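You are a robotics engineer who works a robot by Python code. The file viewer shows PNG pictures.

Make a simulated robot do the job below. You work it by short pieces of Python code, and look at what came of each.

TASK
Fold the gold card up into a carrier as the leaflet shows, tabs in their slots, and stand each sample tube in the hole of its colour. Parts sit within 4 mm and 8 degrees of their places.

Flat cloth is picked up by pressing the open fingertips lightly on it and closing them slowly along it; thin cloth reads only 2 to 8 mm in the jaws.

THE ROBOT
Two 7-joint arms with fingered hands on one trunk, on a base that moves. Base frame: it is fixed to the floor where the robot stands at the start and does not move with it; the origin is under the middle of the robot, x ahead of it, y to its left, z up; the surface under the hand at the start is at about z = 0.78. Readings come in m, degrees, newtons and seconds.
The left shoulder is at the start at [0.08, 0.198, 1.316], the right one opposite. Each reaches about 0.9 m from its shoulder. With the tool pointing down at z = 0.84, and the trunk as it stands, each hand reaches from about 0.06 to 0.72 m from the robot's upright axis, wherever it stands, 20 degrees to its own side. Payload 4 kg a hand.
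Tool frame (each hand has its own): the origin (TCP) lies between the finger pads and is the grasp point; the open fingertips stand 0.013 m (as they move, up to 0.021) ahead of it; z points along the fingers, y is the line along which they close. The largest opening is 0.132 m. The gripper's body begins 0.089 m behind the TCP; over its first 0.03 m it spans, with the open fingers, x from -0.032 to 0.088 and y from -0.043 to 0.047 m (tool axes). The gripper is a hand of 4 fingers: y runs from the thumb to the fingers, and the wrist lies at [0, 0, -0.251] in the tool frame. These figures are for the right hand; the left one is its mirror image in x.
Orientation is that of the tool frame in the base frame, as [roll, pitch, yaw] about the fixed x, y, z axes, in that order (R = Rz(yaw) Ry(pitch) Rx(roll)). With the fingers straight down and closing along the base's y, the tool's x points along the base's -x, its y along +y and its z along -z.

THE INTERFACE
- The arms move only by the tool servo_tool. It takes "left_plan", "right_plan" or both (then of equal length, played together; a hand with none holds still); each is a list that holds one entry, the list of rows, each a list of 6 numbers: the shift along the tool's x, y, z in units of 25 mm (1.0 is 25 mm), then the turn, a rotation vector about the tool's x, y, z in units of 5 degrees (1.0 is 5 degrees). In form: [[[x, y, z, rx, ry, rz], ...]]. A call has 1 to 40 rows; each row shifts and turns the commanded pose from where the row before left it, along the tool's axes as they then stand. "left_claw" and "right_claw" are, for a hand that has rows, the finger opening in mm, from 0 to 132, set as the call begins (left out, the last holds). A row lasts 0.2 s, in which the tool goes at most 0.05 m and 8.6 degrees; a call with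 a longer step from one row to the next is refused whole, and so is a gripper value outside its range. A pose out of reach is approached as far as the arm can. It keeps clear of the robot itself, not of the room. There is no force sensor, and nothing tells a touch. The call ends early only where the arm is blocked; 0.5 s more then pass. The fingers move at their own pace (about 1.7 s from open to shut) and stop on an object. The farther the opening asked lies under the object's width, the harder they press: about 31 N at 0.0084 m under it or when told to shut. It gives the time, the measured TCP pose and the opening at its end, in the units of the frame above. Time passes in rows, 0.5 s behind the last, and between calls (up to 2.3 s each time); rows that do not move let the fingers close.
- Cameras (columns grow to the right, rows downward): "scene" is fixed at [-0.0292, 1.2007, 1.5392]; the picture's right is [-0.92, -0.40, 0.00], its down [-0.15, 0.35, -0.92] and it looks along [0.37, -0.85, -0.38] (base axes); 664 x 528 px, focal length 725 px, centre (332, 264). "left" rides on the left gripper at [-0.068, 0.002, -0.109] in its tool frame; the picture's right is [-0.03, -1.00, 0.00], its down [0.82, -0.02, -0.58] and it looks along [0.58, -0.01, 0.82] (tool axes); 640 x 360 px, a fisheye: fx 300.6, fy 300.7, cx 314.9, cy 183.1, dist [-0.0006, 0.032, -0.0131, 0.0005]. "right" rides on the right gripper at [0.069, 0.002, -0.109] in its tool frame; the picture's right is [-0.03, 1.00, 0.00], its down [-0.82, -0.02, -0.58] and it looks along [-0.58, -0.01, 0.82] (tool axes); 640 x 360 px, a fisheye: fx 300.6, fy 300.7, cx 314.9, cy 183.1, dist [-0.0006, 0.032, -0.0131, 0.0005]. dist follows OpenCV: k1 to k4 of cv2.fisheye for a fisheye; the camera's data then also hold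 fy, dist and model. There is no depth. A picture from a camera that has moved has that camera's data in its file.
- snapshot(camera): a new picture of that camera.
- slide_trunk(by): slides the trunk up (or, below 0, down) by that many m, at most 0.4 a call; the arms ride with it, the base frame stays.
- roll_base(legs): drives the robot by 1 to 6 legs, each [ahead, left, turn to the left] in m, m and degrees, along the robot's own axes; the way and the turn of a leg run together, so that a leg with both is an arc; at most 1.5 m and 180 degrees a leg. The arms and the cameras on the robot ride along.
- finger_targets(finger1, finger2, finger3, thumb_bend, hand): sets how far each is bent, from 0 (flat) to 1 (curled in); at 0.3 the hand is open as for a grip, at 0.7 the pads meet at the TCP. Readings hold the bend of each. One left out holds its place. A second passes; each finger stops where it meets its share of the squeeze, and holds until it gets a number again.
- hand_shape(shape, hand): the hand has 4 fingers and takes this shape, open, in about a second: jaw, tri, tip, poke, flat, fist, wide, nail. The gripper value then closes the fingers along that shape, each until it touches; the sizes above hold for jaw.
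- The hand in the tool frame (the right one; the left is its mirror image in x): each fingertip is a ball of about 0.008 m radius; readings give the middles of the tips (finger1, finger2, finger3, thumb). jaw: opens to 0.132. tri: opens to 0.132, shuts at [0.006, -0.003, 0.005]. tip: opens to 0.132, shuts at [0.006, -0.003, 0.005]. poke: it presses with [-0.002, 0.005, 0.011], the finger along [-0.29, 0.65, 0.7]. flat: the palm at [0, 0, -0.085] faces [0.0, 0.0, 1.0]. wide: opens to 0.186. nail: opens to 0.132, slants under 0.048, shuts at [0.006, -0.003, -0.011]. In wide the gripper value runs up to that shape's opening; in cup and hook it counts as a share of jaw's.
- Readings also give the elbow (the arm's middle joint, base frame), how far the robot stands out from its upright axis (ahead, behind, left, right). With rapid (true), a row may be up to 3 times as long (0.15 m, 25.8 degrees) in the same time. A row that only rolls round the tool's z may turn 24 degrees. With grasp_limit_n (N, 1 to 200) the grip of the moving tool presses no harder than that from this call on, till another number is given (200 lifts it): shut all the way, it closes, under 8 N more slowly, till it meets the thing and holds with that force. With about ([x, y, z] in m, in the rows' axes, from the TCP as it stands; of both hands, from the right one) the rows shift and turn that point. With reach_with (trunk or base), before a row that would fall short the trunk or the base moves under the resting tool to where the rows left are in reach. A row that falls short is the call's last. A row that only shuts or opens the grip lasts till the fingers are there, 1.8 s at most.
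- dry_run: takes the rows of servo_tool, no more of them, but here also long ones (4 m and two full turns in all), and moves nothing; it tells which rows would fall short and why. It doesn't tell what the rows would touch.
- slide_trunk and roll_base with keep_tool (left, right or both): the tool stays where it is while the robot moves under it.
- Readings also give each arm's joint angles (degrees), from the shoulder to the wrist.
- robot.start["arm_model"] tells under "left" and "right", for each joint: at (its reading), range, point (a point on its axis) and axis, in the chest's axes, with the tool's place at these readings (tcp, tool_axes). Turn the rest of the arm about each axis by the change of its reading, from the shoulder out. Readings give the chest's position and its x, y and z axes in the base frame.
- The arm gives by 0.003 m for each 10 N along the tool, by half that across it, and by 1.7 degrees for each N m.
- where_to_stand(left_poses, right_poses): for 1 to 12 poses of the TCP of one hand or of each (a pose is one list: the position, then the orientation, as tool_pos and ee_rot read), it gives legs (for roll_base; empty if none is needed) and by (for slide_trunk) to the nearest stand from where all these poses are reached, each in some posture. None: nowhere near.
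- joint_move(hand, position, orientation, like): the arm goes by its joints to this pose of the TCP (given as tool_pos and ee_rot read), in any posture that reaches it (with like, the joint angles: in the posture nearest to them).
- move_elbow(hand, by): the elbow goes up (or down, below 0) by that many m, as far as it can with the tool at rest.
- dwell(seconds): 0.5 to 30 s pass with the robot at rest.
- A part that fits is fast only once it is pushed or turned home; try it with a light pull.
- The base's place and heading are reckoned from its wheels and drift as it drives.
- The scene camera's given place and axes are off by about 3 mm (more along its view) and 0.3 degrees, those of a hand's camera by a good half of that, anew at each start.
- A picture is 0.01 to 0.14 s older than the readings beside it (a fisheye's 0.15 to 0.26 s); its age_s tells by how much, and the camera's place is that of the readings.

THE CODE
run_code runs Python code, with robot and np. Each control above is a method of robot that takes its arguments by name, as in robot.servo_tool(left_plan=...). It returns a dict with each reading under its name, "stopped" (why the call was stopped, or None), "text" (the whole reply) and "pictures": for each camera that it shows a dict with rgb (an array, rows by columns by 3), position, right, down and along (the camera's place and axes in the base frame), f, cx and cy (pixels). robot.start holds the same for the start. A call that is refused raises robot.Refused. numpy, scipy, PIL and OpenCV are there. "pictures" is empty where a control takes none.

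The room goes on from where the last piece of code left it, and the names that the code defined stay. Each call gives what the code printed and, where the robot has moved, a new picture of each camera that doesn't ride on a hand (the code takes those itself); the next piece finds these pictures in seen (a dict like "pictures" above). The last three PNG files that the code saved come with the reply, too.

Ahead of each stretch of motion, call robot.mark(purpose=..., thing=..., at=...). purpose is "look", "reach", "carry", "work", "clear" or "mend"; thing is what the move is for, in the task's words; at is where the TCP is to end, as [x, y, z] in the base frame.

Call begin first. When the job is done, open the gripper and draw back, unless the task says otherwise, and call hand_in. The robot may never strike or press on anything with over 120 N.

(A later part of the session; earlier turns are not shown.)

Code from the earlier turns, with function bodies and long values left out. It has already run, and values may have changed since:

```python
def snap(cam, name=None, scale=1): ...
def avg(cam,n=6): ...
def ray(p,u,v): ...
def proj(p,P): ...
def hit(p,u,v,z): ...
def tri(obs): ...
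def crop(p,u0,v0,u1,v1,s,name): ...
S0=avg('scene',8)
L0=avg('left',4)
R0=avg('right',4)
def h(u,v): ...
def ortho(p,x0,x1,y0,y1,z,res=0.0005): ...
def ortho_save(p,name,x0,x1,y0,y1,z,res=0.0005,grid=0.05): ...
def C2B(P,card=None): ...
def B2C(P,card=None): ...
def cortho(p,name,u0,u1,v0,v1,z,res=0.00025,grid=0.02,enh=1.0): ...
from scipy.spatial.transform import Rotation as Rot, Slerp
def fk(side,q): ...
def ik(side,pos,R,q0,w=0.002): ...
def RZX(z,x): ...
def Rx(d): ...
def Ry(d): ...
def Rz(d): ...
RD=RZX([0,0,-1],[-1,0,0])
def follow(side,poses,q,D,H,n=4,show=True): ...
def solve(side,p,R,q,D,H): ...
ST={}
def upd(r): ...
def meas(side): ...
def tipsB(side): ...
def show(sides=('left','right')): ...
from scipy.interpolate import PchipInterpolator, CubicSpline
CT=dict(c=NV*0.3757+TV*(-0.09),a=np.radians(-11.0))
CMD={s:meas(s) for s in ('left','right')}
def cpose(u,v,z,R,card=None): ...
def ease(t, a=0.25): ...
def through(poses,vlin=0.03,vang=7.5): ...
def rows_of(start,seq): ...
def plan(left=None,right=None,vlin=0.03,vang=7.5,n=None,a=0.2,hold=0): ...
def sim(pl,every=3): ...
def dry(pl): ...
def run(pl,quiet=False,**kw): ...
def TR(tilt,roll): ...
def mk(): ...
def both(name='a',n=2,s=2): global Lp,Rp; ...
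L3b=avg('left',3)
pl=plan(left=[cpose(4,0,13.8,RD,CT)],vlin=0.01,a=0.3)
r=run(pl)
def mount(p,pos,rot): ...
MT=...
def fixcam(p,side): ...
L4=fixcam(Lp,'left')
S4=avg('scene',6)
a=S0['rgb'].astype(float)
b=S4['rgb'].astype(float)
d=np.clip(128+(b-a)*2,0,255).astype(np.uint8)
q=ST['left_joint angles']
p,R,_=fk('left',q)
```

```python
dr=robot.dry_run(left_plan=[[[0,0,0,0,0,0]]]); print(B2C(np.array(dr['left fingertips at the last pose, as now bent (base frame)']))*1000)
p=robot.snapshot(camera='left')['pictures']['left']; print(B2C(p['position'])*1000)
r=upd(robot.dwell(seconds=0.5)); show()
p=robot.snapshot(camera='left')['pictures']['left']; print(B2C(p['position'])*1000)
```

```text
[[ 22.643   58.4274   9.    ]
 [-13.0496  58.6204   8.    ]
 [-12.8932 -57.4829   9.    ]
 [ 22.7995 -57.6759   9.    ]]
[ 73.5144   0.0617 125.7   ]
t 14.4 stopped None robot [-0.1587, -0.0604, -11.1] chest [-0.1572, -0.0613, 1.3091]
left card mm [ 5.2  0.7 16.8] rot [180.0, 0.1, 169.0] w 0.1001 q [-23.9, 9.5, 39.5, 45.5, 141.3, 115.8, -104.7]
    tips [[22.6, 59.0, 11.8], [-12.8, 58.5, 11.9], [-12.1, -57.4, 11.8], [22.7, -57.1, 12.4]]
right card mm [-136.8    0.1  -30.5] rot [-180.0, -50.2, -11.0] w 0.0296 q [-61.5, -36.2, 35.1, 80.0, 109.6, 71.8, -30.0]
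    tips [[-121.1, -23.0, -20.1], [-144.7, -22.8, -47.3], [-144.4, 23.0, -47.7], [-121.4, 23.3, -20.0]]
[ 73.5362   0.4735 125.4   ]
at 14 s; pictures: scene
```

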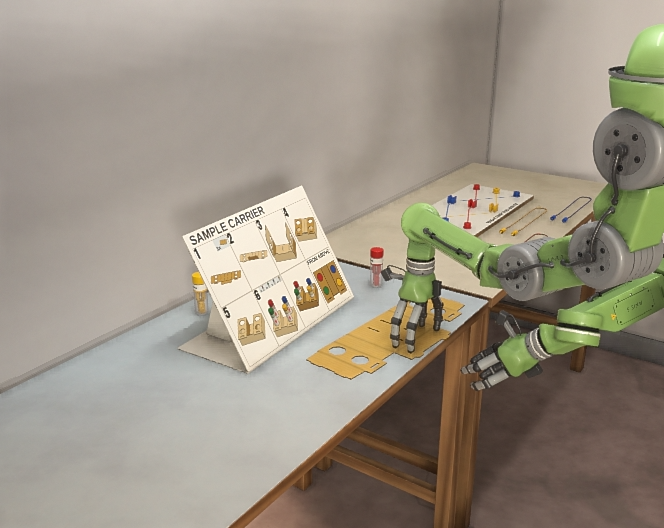

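```python
for q,ch,m in (([-21.3, 30.8, 28.8, 31.0, 144.2, 110.3, -109.7],[-0.1571, -0.0621, 1.3097],45.8),([-21.4, 34.5, 21.9, 29.1, 147.7, 103.2, -106.2],[-0.157, -0.0621, 1.3086],16.9),([-23.9, 9.5, 39.5, 45.5, 141.3, 115.8, -104.7],[-0.1572, -0.0613, 1.3091],16.8)):
    p,R,_=fk('left',q); print(B2C(np.array(ch)+Rz(-11.1)@p)*1000,m)
p,R,_=fk('right',ST['right_joint angles']); print(B2C(np.array(ST['chest position'])+Rz(-11.1)@p)*1000)
p,R,_=fk('left',robot.start['left_joint angles']); print(np.array(robot.start['chest position'])+p,robot.start['left_tool_pos'])
print(r['text'])
```

```text
[77.8566 -4.85   48.3698] 45.8
[79.1568 -6.6526 17.0789] 16.9
[ 4.9672  0.8204 18.0477] 16.8
[-138.0708    1.2131  -29.1785]
[ 0.3875 -0.0033  0.9797] [0.3884, -0.0047, 0.9782]
time_s: 14.4
left_tool_pos: [0.3569, -0.1603, 0.7968]
left_ee_rot: [180.0, 0.1, 169.0]
left_width: 0.1001
left_shape: jaw
left_bend: [0.4, 0.4, 0.4, 0.4]
left_fingertips: [[-0.0174, 0.0583, 0.005], [0.018, 0.0578, 0.0049], [0.0173, -0.0581, 0.005], [-0.0175, -0.0578, 0.0044]]
left_joint angles: [-23.9, 9.5, 39.5, 45.5, 141.3, 115.8, -104.7]
left_elbow: [0.1039, 0.0162, 1.0616]
right_tool_pos: [0.2174, -0.1338, 0.7495]
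right_ee_rot: [-180.0, -50.2, -11.0]
right_width: 0.0296
right_shape: jaw
right_bend: [0.61, 0.61, 0.61, 0.61]
right_fingertips: [[0.018, 0.0231, 0.0054], [-0.018, 0.0229, 0.0047], [-0.0181, -0.0229, 0.0051], [0.0179, -0.0232, 0.0051]]
right_joint angles: [-61.5, -36.2, 35.1, 80.0, 109.6, 71.8, -30.0]
right_elbow: [-0.1599, -0.3188, 1.0033]
trunk travel left (down, up): [-0.719, 0.121]
robot x, y, heading: [-0.1587, -0.0604, -11.1]
stands out: [0.62, 0.275, 0.287, 0.371]
chest position: [-0.1572, -0.0613, 1.3091]
chest axes: [[0.9812, -0.1931, -0.0013], [0.1931, 0.9812, 0.0004], [0.0012, -0.0007, 1.0]]
at 14 s; pictures: none, as the robot has not moved
```

```python
# leaflet plane
f0=np.array([0.5638,-0.302,0.78]); f1=np.array([0.6213,0.116,0.78]); e=(f1-f0)/np.linalg.norm(f1-f0); nb=np.array([e[1],-e[0],0])
def on_plane(p,u,v,P0,n):
    d=ray(p,u,v)[0]; return p['position']+d*((P0-p['position'])@n)/(d@n)
fl=hit(S0,248.5,371,0.782); tl=on_plane(S0,182.5,235,fl,e); print('leaflet foot',fl,'top',tl,'setback',(tl-fl)@nb,'height',tl[2]-0.78)
CNOW=dict(c=C2B([0.0708,-0.0057,0],CT)[:2],a=np.radians(-16.3))
print('foot in card frame',B2C(f0,CNOW),B2C(f1,CNOW))
def place(pt,u,v,z,R,card=None):
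    p,Rb=cpose(u,v,z,R,card); return p-Rb@(np.array(pt)/1000.),Rb
NEAR=[17.5,0,5]
pl=plan(left=[place(NEAR,-60,0,28,TR(6,0),CNOW),place(NEAR,55,0,28,TR(22,0),CNOW),place(NEAR,80,0,18,TR(25,0),CNOW),place(NEAR,80,0,8.9,TR(25,0),CNOW)],vlin=0.02,vang=6)
sim(pl); dry(pl)
print([np.round(B2C(p+R@np.array(NEAR)/1000,CNOW)*1000).tolist() for p,R in pl['left']])
```

```text
leaflet foot [0.634  0.1074 0.782 ] top [0.7817 0.087  1.045 ] setback 0.1490499342453103 height 0.2649620981056524
foot in card frame [ 0.1725 -0.0776  0.    ] [0.1103 0.3398 0.    ]
left 0 [ -24.   10.   39.   46.  142.  115. -105.] 0.0 0.0
left 3 [ -24.   11.   39.   48.  143.  108. -106.] 0.0 0.0
left 6 [ -23.   18.   32.   45.  147.   94. -100.] 0.0 0.0
left 9 [-22.  29.  22.  38. 151.  78. -93.] 0.0 0.0
left 11 [-22.  30.  20.  37. 151.  74. -92.] 0.0 0.0
12 rows; every row is in reach
left fingertips at the last pose, as now bent (base frame): [[0.545, -0.155, 0.805], [0.513, -0.145, 0.789], [0.481, -0.257, 0.79], [0.512, -0.266, 0.805]]
[[-82.0, -2.0, 12.0], [-73.0, -1.0, 21.0], [-58.0, 0.0, 28.0], [-41.0, 0.0, 29.0], [-22.0, 0.0, 29.0], [-3.0, 0.0, 29.0], [18.0, 0.0, 29.0], [37.0, 0.0, 29.0], [57.0, -0.0, 28.0], [77.0, -0.0, 22.0], [80.0, 0.0, 13.0], [80.0, 0.0, 9.0]]
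at 14 s; pictures: scene
```

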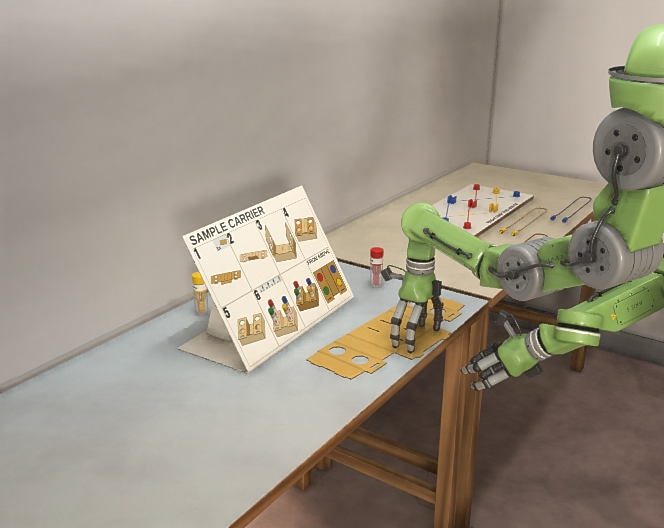

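```python
robot.mark(purpose='mend',thing='gold card',at=[float(x) for x in pl['left'][-1][0]])
r=run(pl)
L5=avg('left',2); cortho(fixcam(L5,'left'),'b',-0.06,0.16,-0.17,0.17,0.0035,enh=1.3)
pl=plan(left=[place(NEAR,70,0,8.9,TR(25,0),CT)],vlin=0.01,a=0.3)
robot.mark(purpose='carry',thing='gold card',at=[float(x) for x in pl['left'][-1][0]])
r=run(pl)
both(); L6=Lp; print(fixcam(L6,'left')['give'])
cortho(fixcam(L6,'left'),'c',-0.14,0.08,-0.17,0.17,0.0035,enh=1.3)
```

```text
t 17.0 stopped None robot [-0.1587, -0.0604, -11.1] chest [-0.1568, -0.0615, 1.3091]
left card mm [164.7 -14.5  22.7] rot [179.9, 24.8, 163.8] w 0.0997 q [-22.0, 29.5, 19.8, 38.1, 151.0, 75.2, -92.1]
    tips [[187.7, 41.9, 25.6], [156.0, 44.6, 9.5], [145.9, -71.1, 10.8], [177.1, -73.7, 26.0]]
left meas-cmd mm [ 0.5 -0.2  1.9] deg [0.1 0.2 0.1]
t 19.8 stopped None robot [-0.1587, -0.0604, -11.1] chest [-0.1573, -0.0613, 1.3091]
left card mm [84.5  1.5 22.6] rot [179.9, 25.3, 169.0] w 0.0997 q [-25.2, 6.3, 32.7, 56.9, 143.6, 86.9, -88.8]
    tips [[102.4, 59.8, 25.6], [70.4, 59.6, 10.8], [71.1, -56.6, 10.6], [102.3, -56.3, 26.0]]
left meas-cmd mm [0.8 1.5 1.8] deg [ 0.1 -0.3  0. ]
[ 1.2065 -0.1187  0.5772]
at 20 s; pictures: scene, b.png, a.png, c.png
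```

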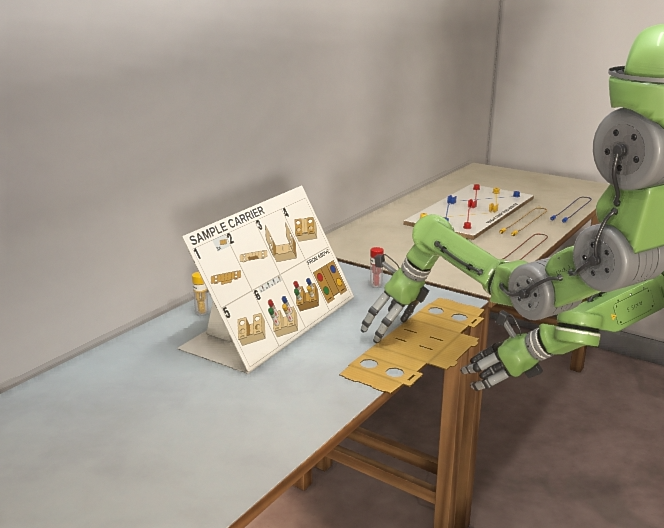

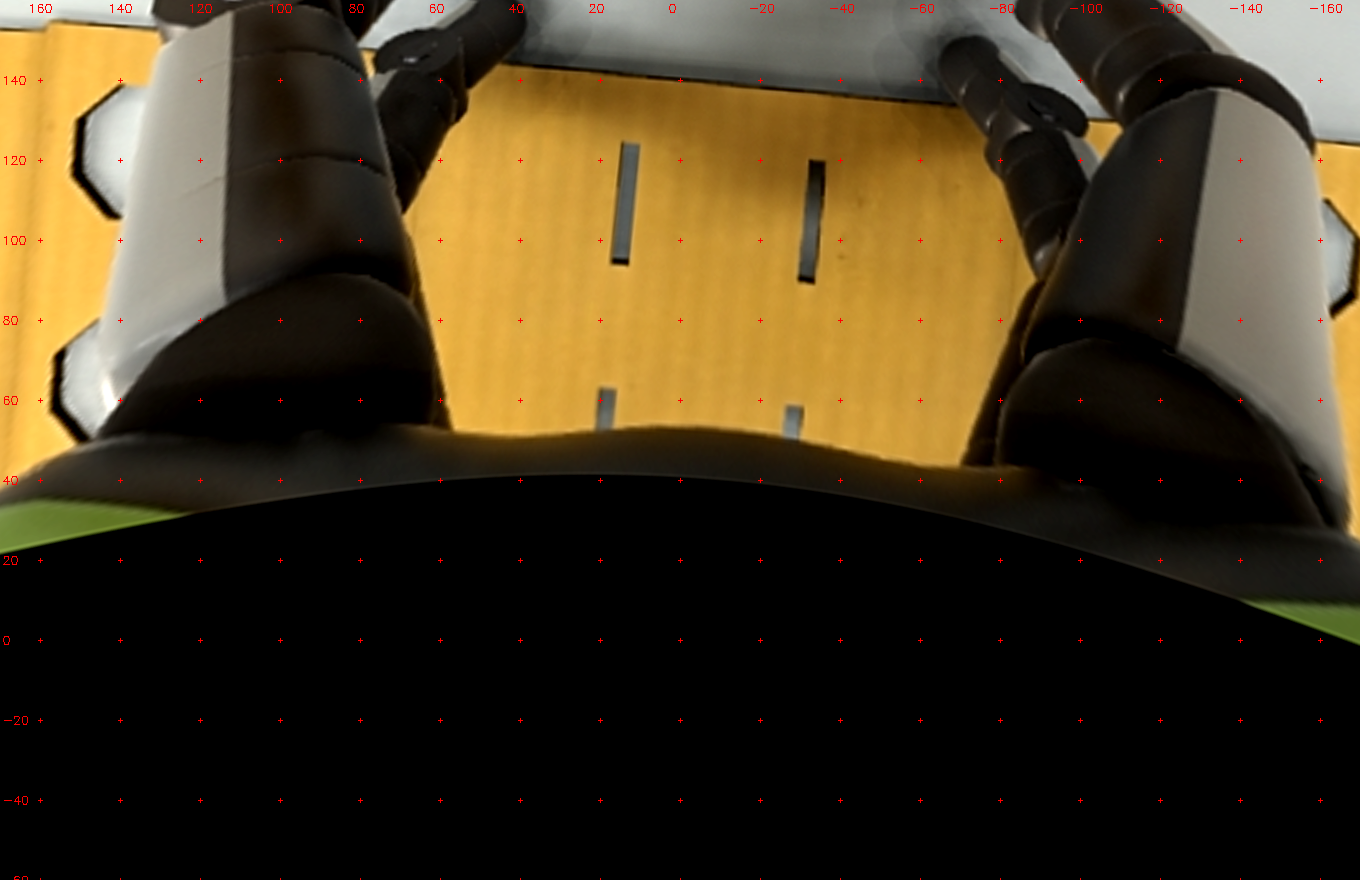

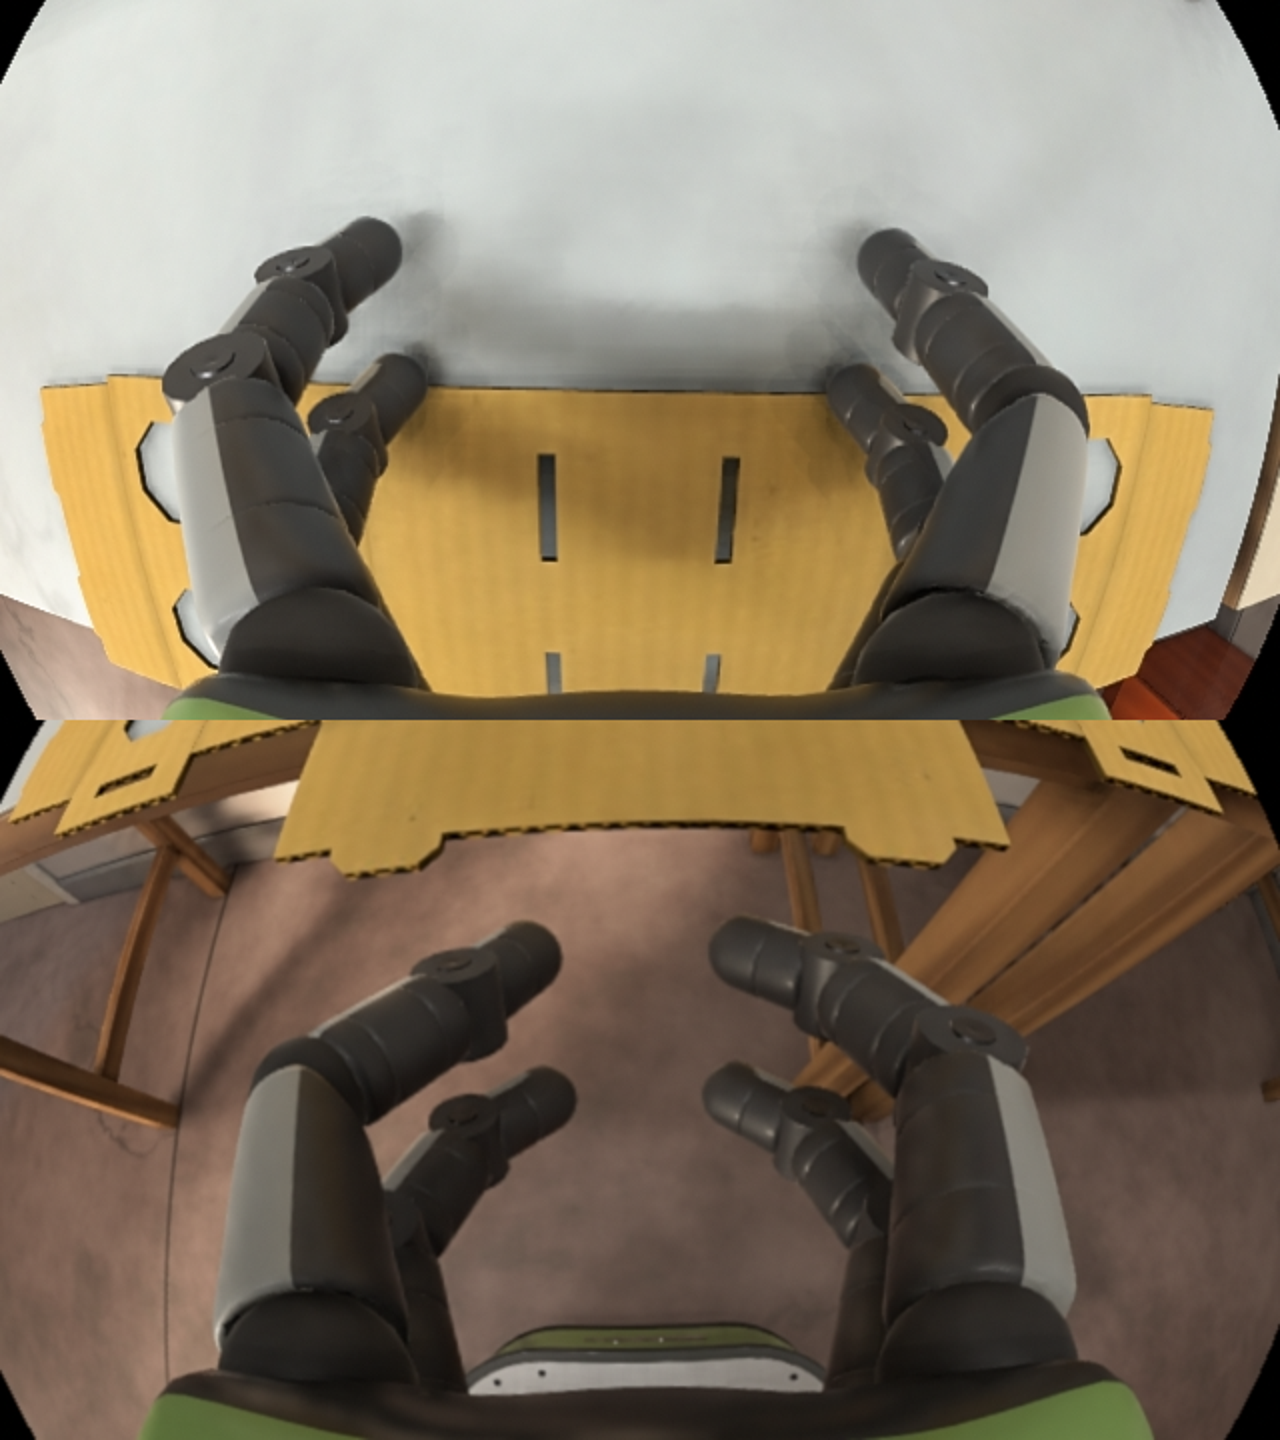

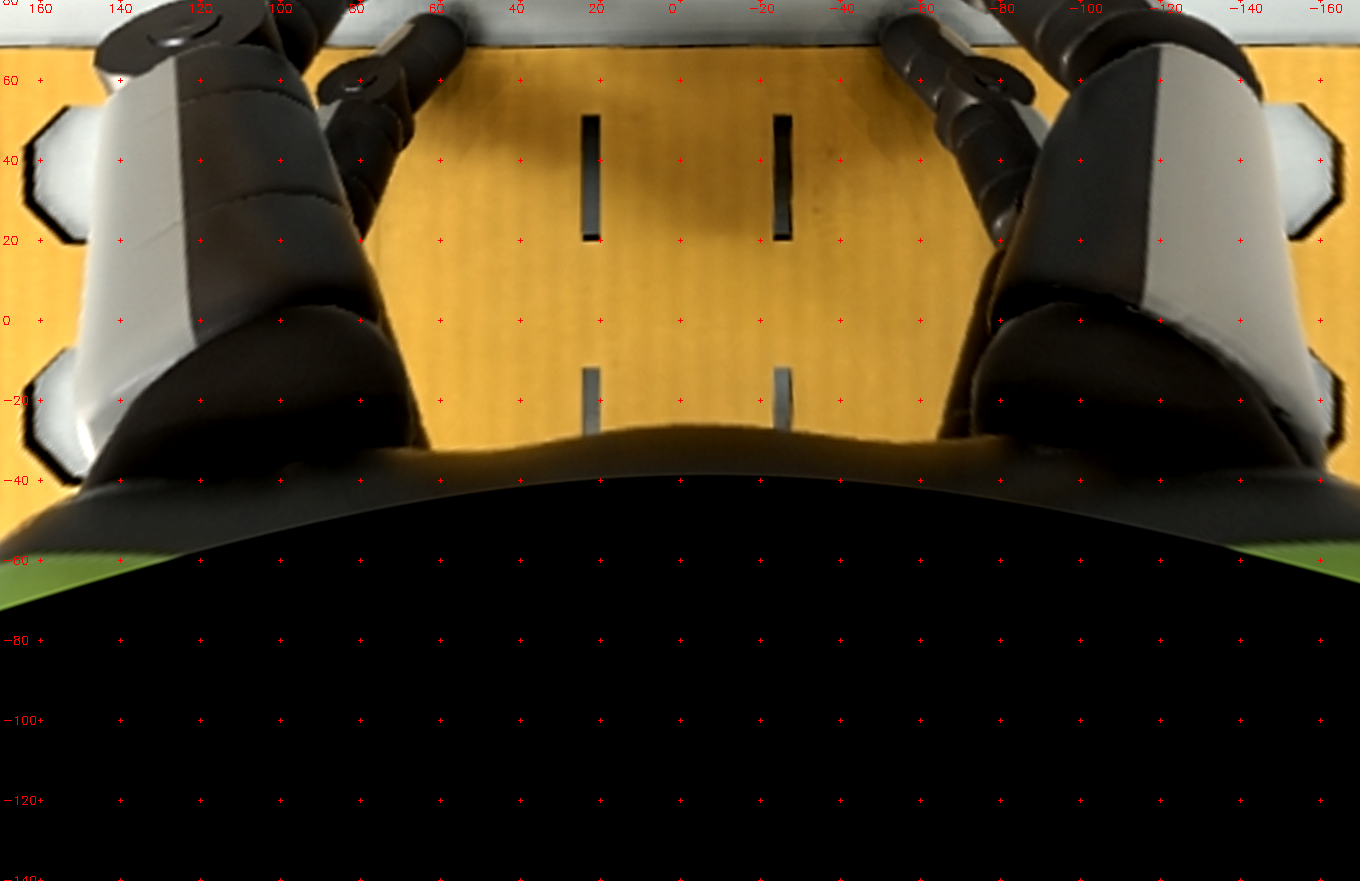

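```python
CARD=dict(c=C2B([0.0035,-0.0015,0],CT)[:2],a=CT['a'])
UP=[18,0,5]; RF=TR(50,-180)
def flap_tip(th,r=33,off=9):
    t=np.radians(th); return (-63.5-r*np.cos(t)-off*np.sin(t), 0, 2.7+r*np.sin(t)-off*np.cos(t))
pl=plan(left=[place(NEAR,66,0,22,TR(22,0)),place(NEAR,5,0,25,TR(3,0)),cpose(4,0,21,RD),cpose(4,0,13.5,RD)],right=[place(UP,-100,0,-22,RF)],vlin=0.015,vang=6)
robot.mark(purpose='reach',thing='front flap of the gold card',at=[float(x) for x in pl['right'][-1][0]])
r=run(pl)
L7=avg('left',2); R7=avg('right',2)
pl=plan(right=[place(UP,*flap_tip(t),RF) for t in (-8,10,25,40,55,70,85,97)],vlin=0.008)
robot.mark(purpose='work',thing='front flap of the gold card',at=[float(x) for x in pl['right'][-1][0]])
r=run(pl)
both(); L8,R8=Lp,Rp
cortho(L7,'b',-0.14,0.08,-0.17,0.17,0.0037,enh=1.3)
cortho(R7,'c',-0.14,0.08,-0.17,0.17,0.0037,enh=1.3)
```

```text
t 21.8 stopped None robot [-0.1587, -0.0604, -11.1] chest [-0.1574, -0.0612, 1.3092]
left card mm [ 4.6 -0.1 16.7] rot [180.0, 0.0, 169.0] w 0.0996 q [-23.9, 10.7, 38.0, 45.8, 141.4, 115.9, -104.6]
    tips [[22.0, 58.2, 11.7], [-13.2, 58.0, 12.0], [-12.7, -58.2, 11.7], [22.1, -57.9, 12.3]]
right card mm [-115.3    0.7  -32.6] rot [-180.0, -50.2, -11.0] w 0.0296 q [-55.8, -33.7, 34.7, 77.9, 112.5, 66.7, -32.5]
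    tips [[-99.7, -22.4, -22.2], [-123.2, -22.2, -49.4], [-123.0, 23.6, -49.8], [-99.9, 23.9, -22.1]]
left meas-cmd mm [ 0.6 -0.1  3.2] deg [ 0. -0. -0.]
right meas-cmd mm [ 0.1  0.7 -0. ] deg [-0.  -0.2  0. ]
t 24.6 stopped None robot [-0.1587, -0.0604, -11.1] chest [-0.1574, -0.0614, 1.3091]
right card mm [-82.9   0.3  26.2] rot [-179.9, -50.2, -11.1] w 0.0296 q [-49.9, -36.2, 41.9, 83.1, 117.8, 69.8, -46.7]
    tips [[-66.9, -23.8, 36.6], [-90.9, -22.6, 9.3], [-90.6, 23.2, 9.1], [-67.2, 23.2, 37.9]]
right meas-cmd mm [0.9 0.3 0.2] deg [ 0.1 -0.2 -0. ]
at 25 s; pictures: scene, a.png, b.png, c.png
```

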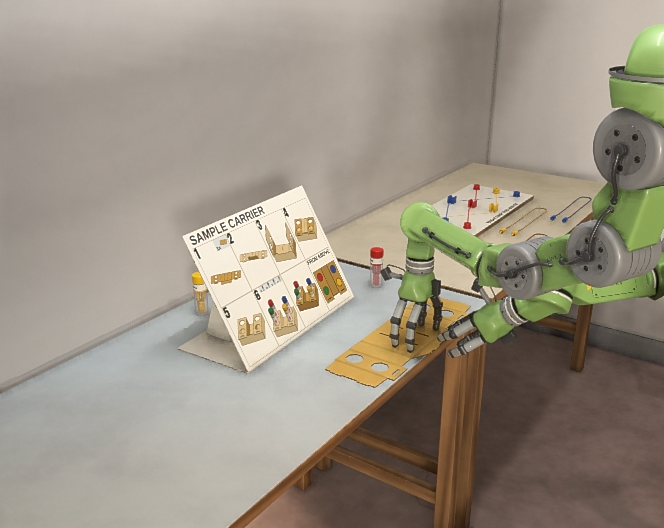

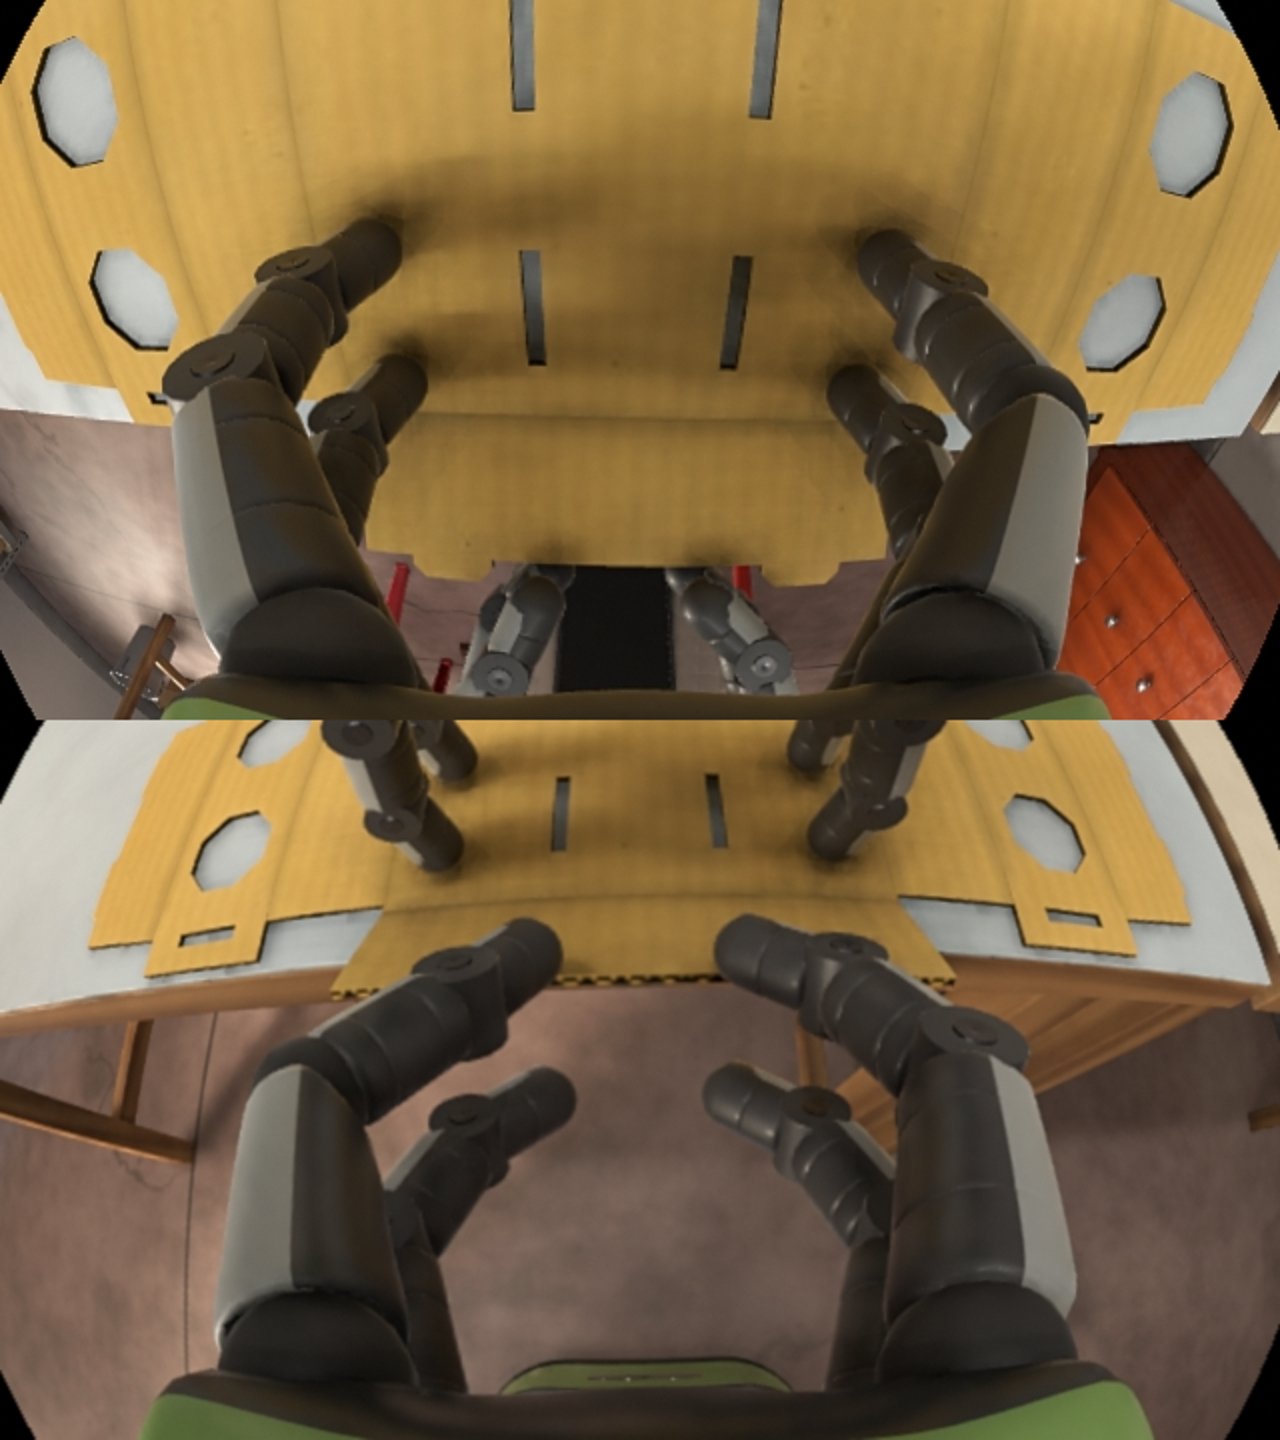

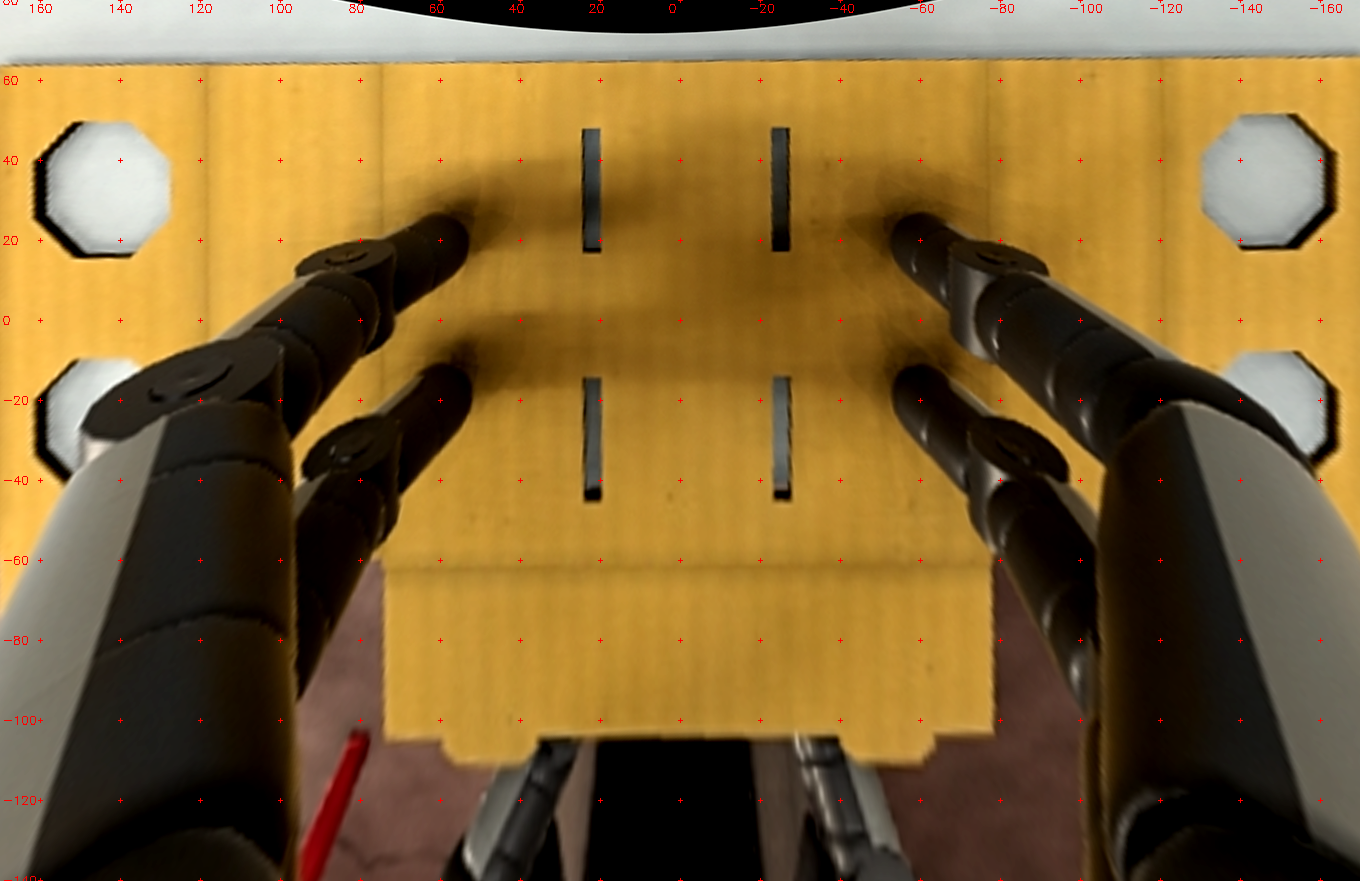

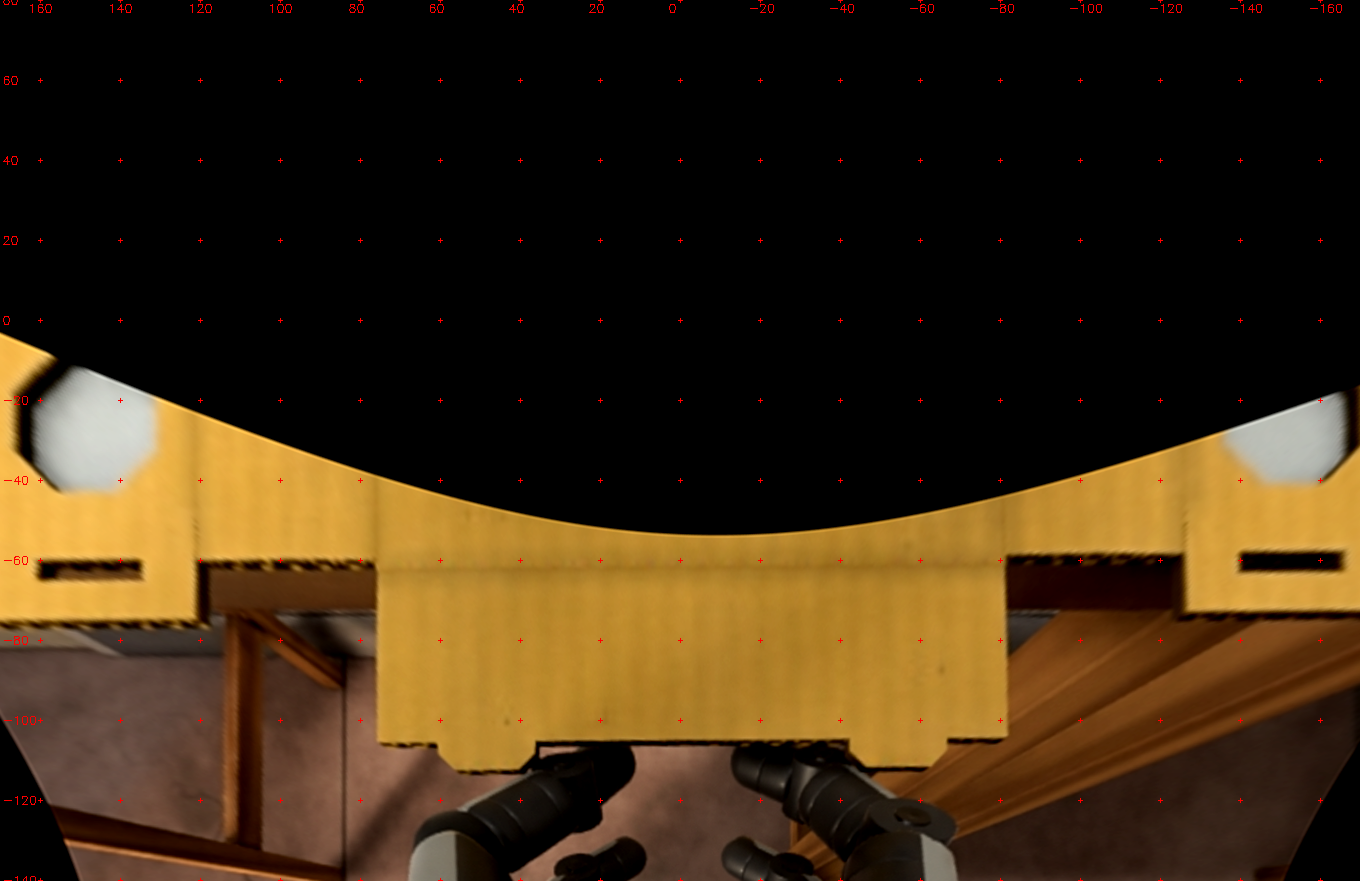

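```python
for nm,l,r_ in (('flap corner L',(367,550),(333,992-720)),('flap corner R',(886,558),(955,980-720)),('slot L near end',(537,364),(559,851-720)),('slot R near end',(729,368),(720,847-720)),('slot L far end',(529,251),(563,777-720)),('slot R far end',(743,257),(712,774-720))):
    X,e=tri([(L8,*h(*l)),(R8,*h(*r_))]); print(nm,np.round(B2C(X)*1000,1),np.round(np.array(e)*1000,1))
    X,e=tri([(fixcam(L8,'left'),*h(*l)),(fixcam(R8,'right'),*h(*r_))]); print('   fixed',np.round(B2C(X)*1000,1),np.round(np.array(e)*1000,1))
show()
print(B2C(L8['position'])*1000,B2C(L7['position'])*1000,B2C(fixcam(L8,'left')['position'])*1000)
S8=avg('scene',4); crop(S8,370,290,490,380,10,'a')
crop(R8,150,60,490,220,4,'b'); crop(L8,170,190,470,350,4,'c')
```

```text
flap corner L [-64.9  74.   25.8] [1.3 1.3]
   fixed [-63.3  74.4  26.8] [0.4 0.4]
flap corner R [-66.  -79.8  26.1] [1. 1.]
   fixed [-63.9 -78.7  26.8] [0.7 0.7]
slot L near end [-12.4  21.1   4.3] [1.2 1.2]
   fixed [-10.7  21.8   5.6] [0.4 0.4]
slot R near end [-12.6 -26.8   4.4] [1.1 1.1]
   fixed [-10.8 -25.8   5.7] [0.6 0.6]
slot L far end [18.5 21.1  4.8] [1.1 1.1]
   fixed [19.9 21.7  6.2] [0.3 0.3]
slot R far end [ 18.  -26.7   4.7] [1.4 1.4]
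   fixed [ 19.5 -25.7   6.2] [0.8 0.8]
t 24.6 stopped None robot [-0.1587, -0.0604, -11.1] chest [-0.1574, -0.0614, 1.3091]
left card mm [ 4.9 -0.5 16.8] rot [180.0, -0.1, 169.0] w 0.1002 q [-23.9, 10.9, 37.9, 45.7, 141.3, 116.0, -104.6]
    tips [[22.3, 57.8, 11.8], [-12.9, 57.6, 12.1], [-12.4, -58.6, 11.8], [22.4, -58.3, 12.4]]
right card mm [-82.9   0.3  26.2] rot [-179.9, -50.2, -11.1] w 0.0296 q [-49.9, -36.2, 41.9, 83.1, 117.8, 69.8, -46.7]
    tips [[-66.9, -23.8, 36.6], [-90.9, -22.6, 9.3], [-90.6, 23.2, 9.1], [-67.2, 23.2, 37.9]]
[ 73.3464   1.1907 125.6   ] [ 72.9565   1.6243 125.5   ] [ 74.1113   1.1016 125.5   ]
at 25 s; pictures: a.png, b.png, c.png
```

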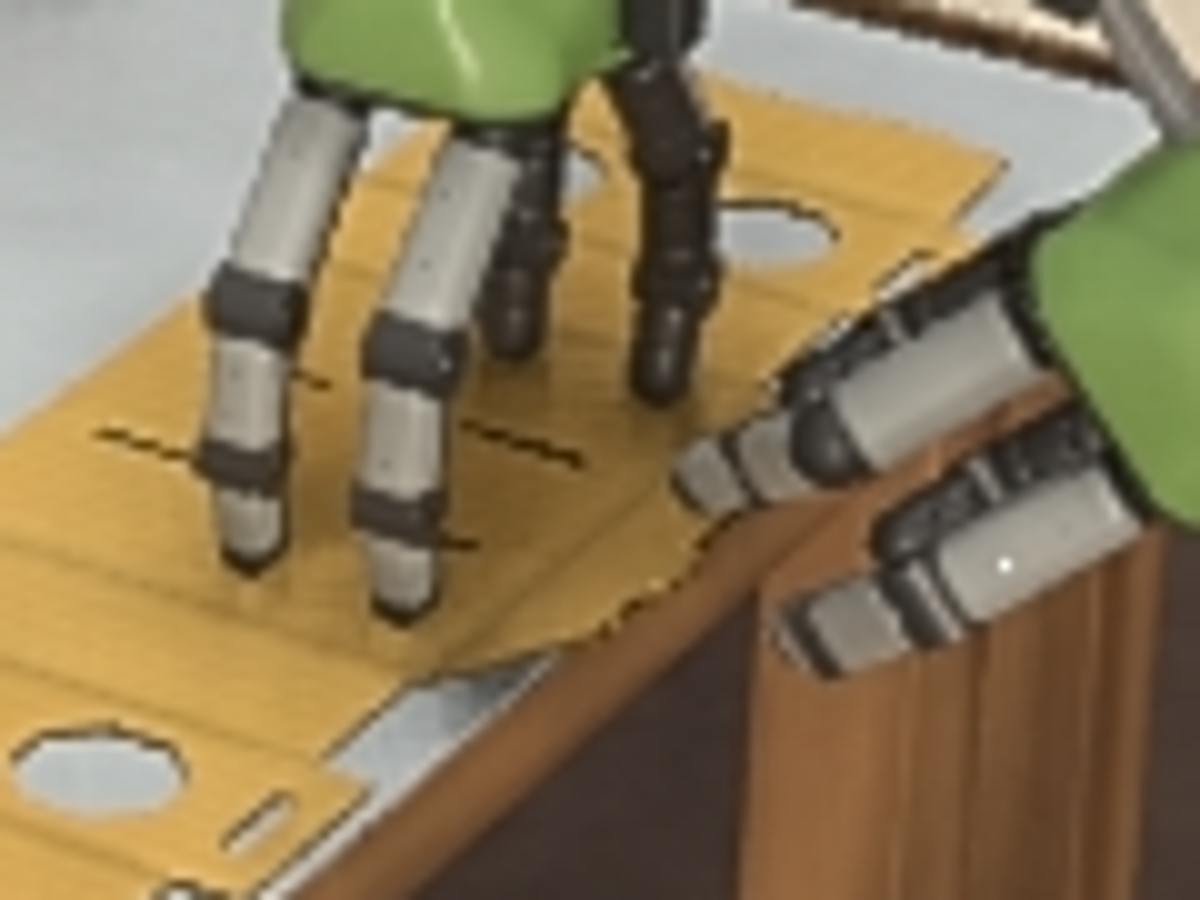

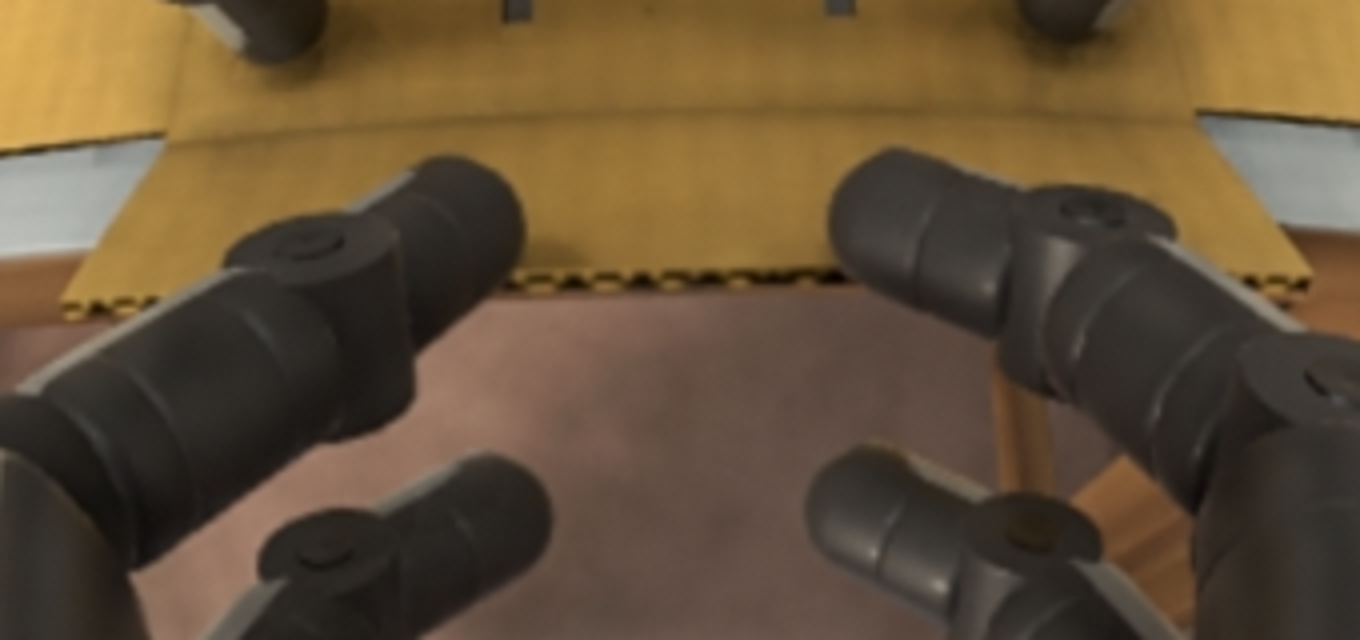

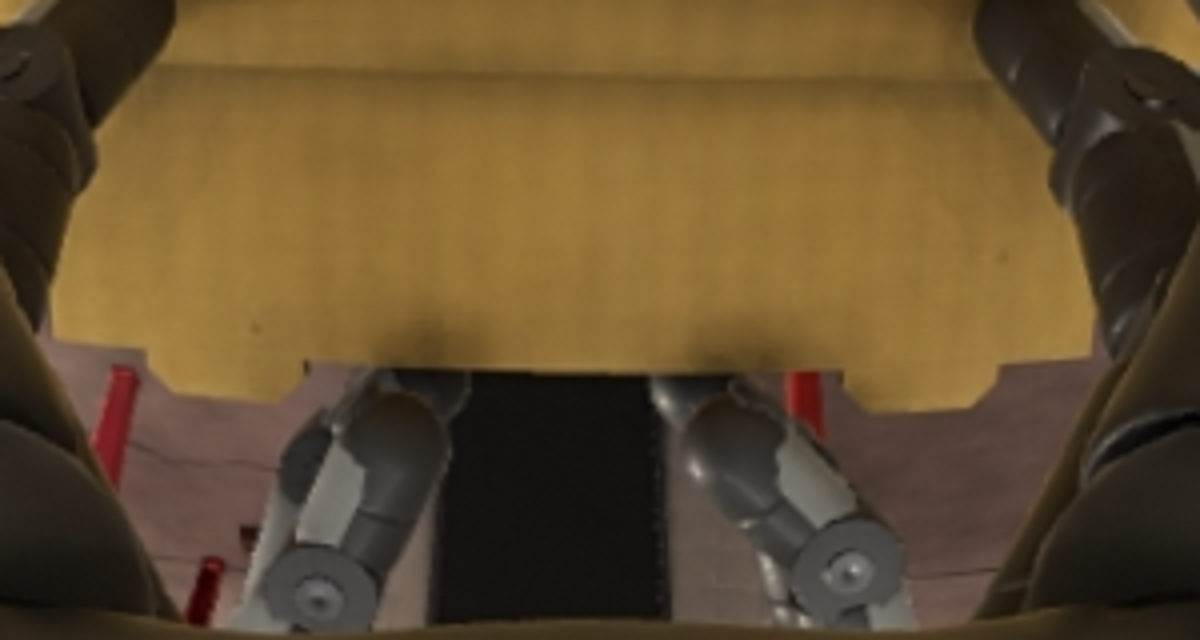

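```python
def keys(side,kf,n=None):
    ts=np.array([0]+[k[0] for k in kf],float); poses=[CMD[side]]+[k[1] for k in kf]
    P=np.array([p for p,R in poses]); R0_=poses[0][1]
    # pad ends so that the speed is zero there
    fp=PchipInterpolator(np.r_[-1,ts,ts[-1]+1],np.vstack([P[:1],P,P[-1:]]))
    Rs=Rot.from_matrix([R for p,R in poses]); sl=Slerp(np.arange(len(poses)),Rs)
    ang=np.r_[0,np.cumsum((Rs[:-1].inv()*Rs[1:]).magnitude()+1e-7)]
    fa=PchipInterpolator(np.r_[-1,ts,ts[-1]+1],np.r_[0,ang,ang[-1]])
    out=[]
    for t in range(1,int(n or ts[-1])+1):
        t=min(t,ts[-1]); out.append((fp(t),sl(np.clip(np.interp(fa(t),ang,np.arange(len(poses))),0,len(poses)-1)).as_matrix()))
    return out
def kplan(left=None,right=None):
    n=max(k[-1][0] for k in (left,right) if k)
    pl={s:keys(s,k,n) for s,k in (('left',left),('right',right)) if k}
    for s in pl:
        rw=np.array(rows_of(CMD[s],pl[s])); a,b=np.linalg.norm(rw[:,:3],axis=1).max()*25,np.linalg.norm(rw[:,3:],axis=1).max()*5
        if a>50 or b>8.6: print('TOO FAST',s,a,b)
    return pl
pl=kplan(left=[(2,cpose(2,-1.5,17.5,RD)),(4,cpose(-10,-1.5,17.5,RD)),(9,cpose(-45.5,-1.5,17.5,RD)),(11,cpose(-28,-1.5,20,RD)),(13,cpose(-6,-1.5,19,RD)),(16,cpose(-6,-1.5,7.5,RD))],
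         right=[(4,place(UP,-118,-2,32,RF)),(8,place(UP,-125,-2,0,RF)),(12,place(UP,-100,-2,-4,RF))])
dry(pl)
robot.mark(purpose='mend',thing='gold card',at=[float(x) for x in pl['left'][-1][0]])
r=run(pl)
both(); L9,R9=Lp,Rp
print(B2C(L9['position'])*1000,ST['left_bend'],ST['left_fingertips'])
cortho(L9,'b',-0.14,0.08,-0.17,0.17,0.003,enh=1.3)
```

```text
16 rows; every row is in reach
left fingertips at the last pose, as now bent (base frame): [[0.378, -0.109, 0.783], [0.343, -0.102, 0.783], [0.321, -0.216, 0.783], [0.356, -0.222, 0.783]]
right fingertips at the last pose, as now bent (base frame): [[0.253, -0.168, 0.776], [0.23, -0.163, 0.749], [0.238, -0.118, 0.749], [0.262, -0.122, 0.777]]
t 29.0 stopped None robot [-0.1588, -0.0604, -11.1] chest [-0.1595, -0.06, 1.3108]
left card mm [-4.5 -0.9 17.6] rot [-179.9, 0.3, 168.9] w 0.1 q [-24.5, 9.0, 38.7, 47.2, 141.0, 116.4, -104.3]
    tips [[13.0, 57.4, 12.6], [-21.9, 58.3, 11.7], [-21.9, -59.0, 12.6], [12.9, -58.7, 13.4]]
right card mm [-115.2   -2.6  -13.5] rot [-180.0, -50.2, -11.0] w 0.0296 q [-55.1, -36.0, 37.1, 80.8, 113.5, 68.3, -36.2]
    tips [[-99.2, -26.6, -3.0], [-123.1, -25.5, -30.3], [-122.9, 20.3, -30.7], [-99.6, 20.9, -2.7]]
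left meas-cmd mm [ 1.5  0.6 10.1] deg [-0.1 -0.3 -0.1]
right meas-cmd mm [ 0.2 -0.6  1.1] deg [ 0.  -0.2  0. ]
[ 64.1382  -0.7011 125.6   ] [0.4, 0.39, 0.4, 0.4] [[-0.0174, 0.0583, 0.005], [0.0175, 0.0592, 0.0057], [0.0173, -0.0581, 0.005], [-0.0175, -0.0578, 0.0044]]
at 29 s; pictures: scene, a.png, b.png
```

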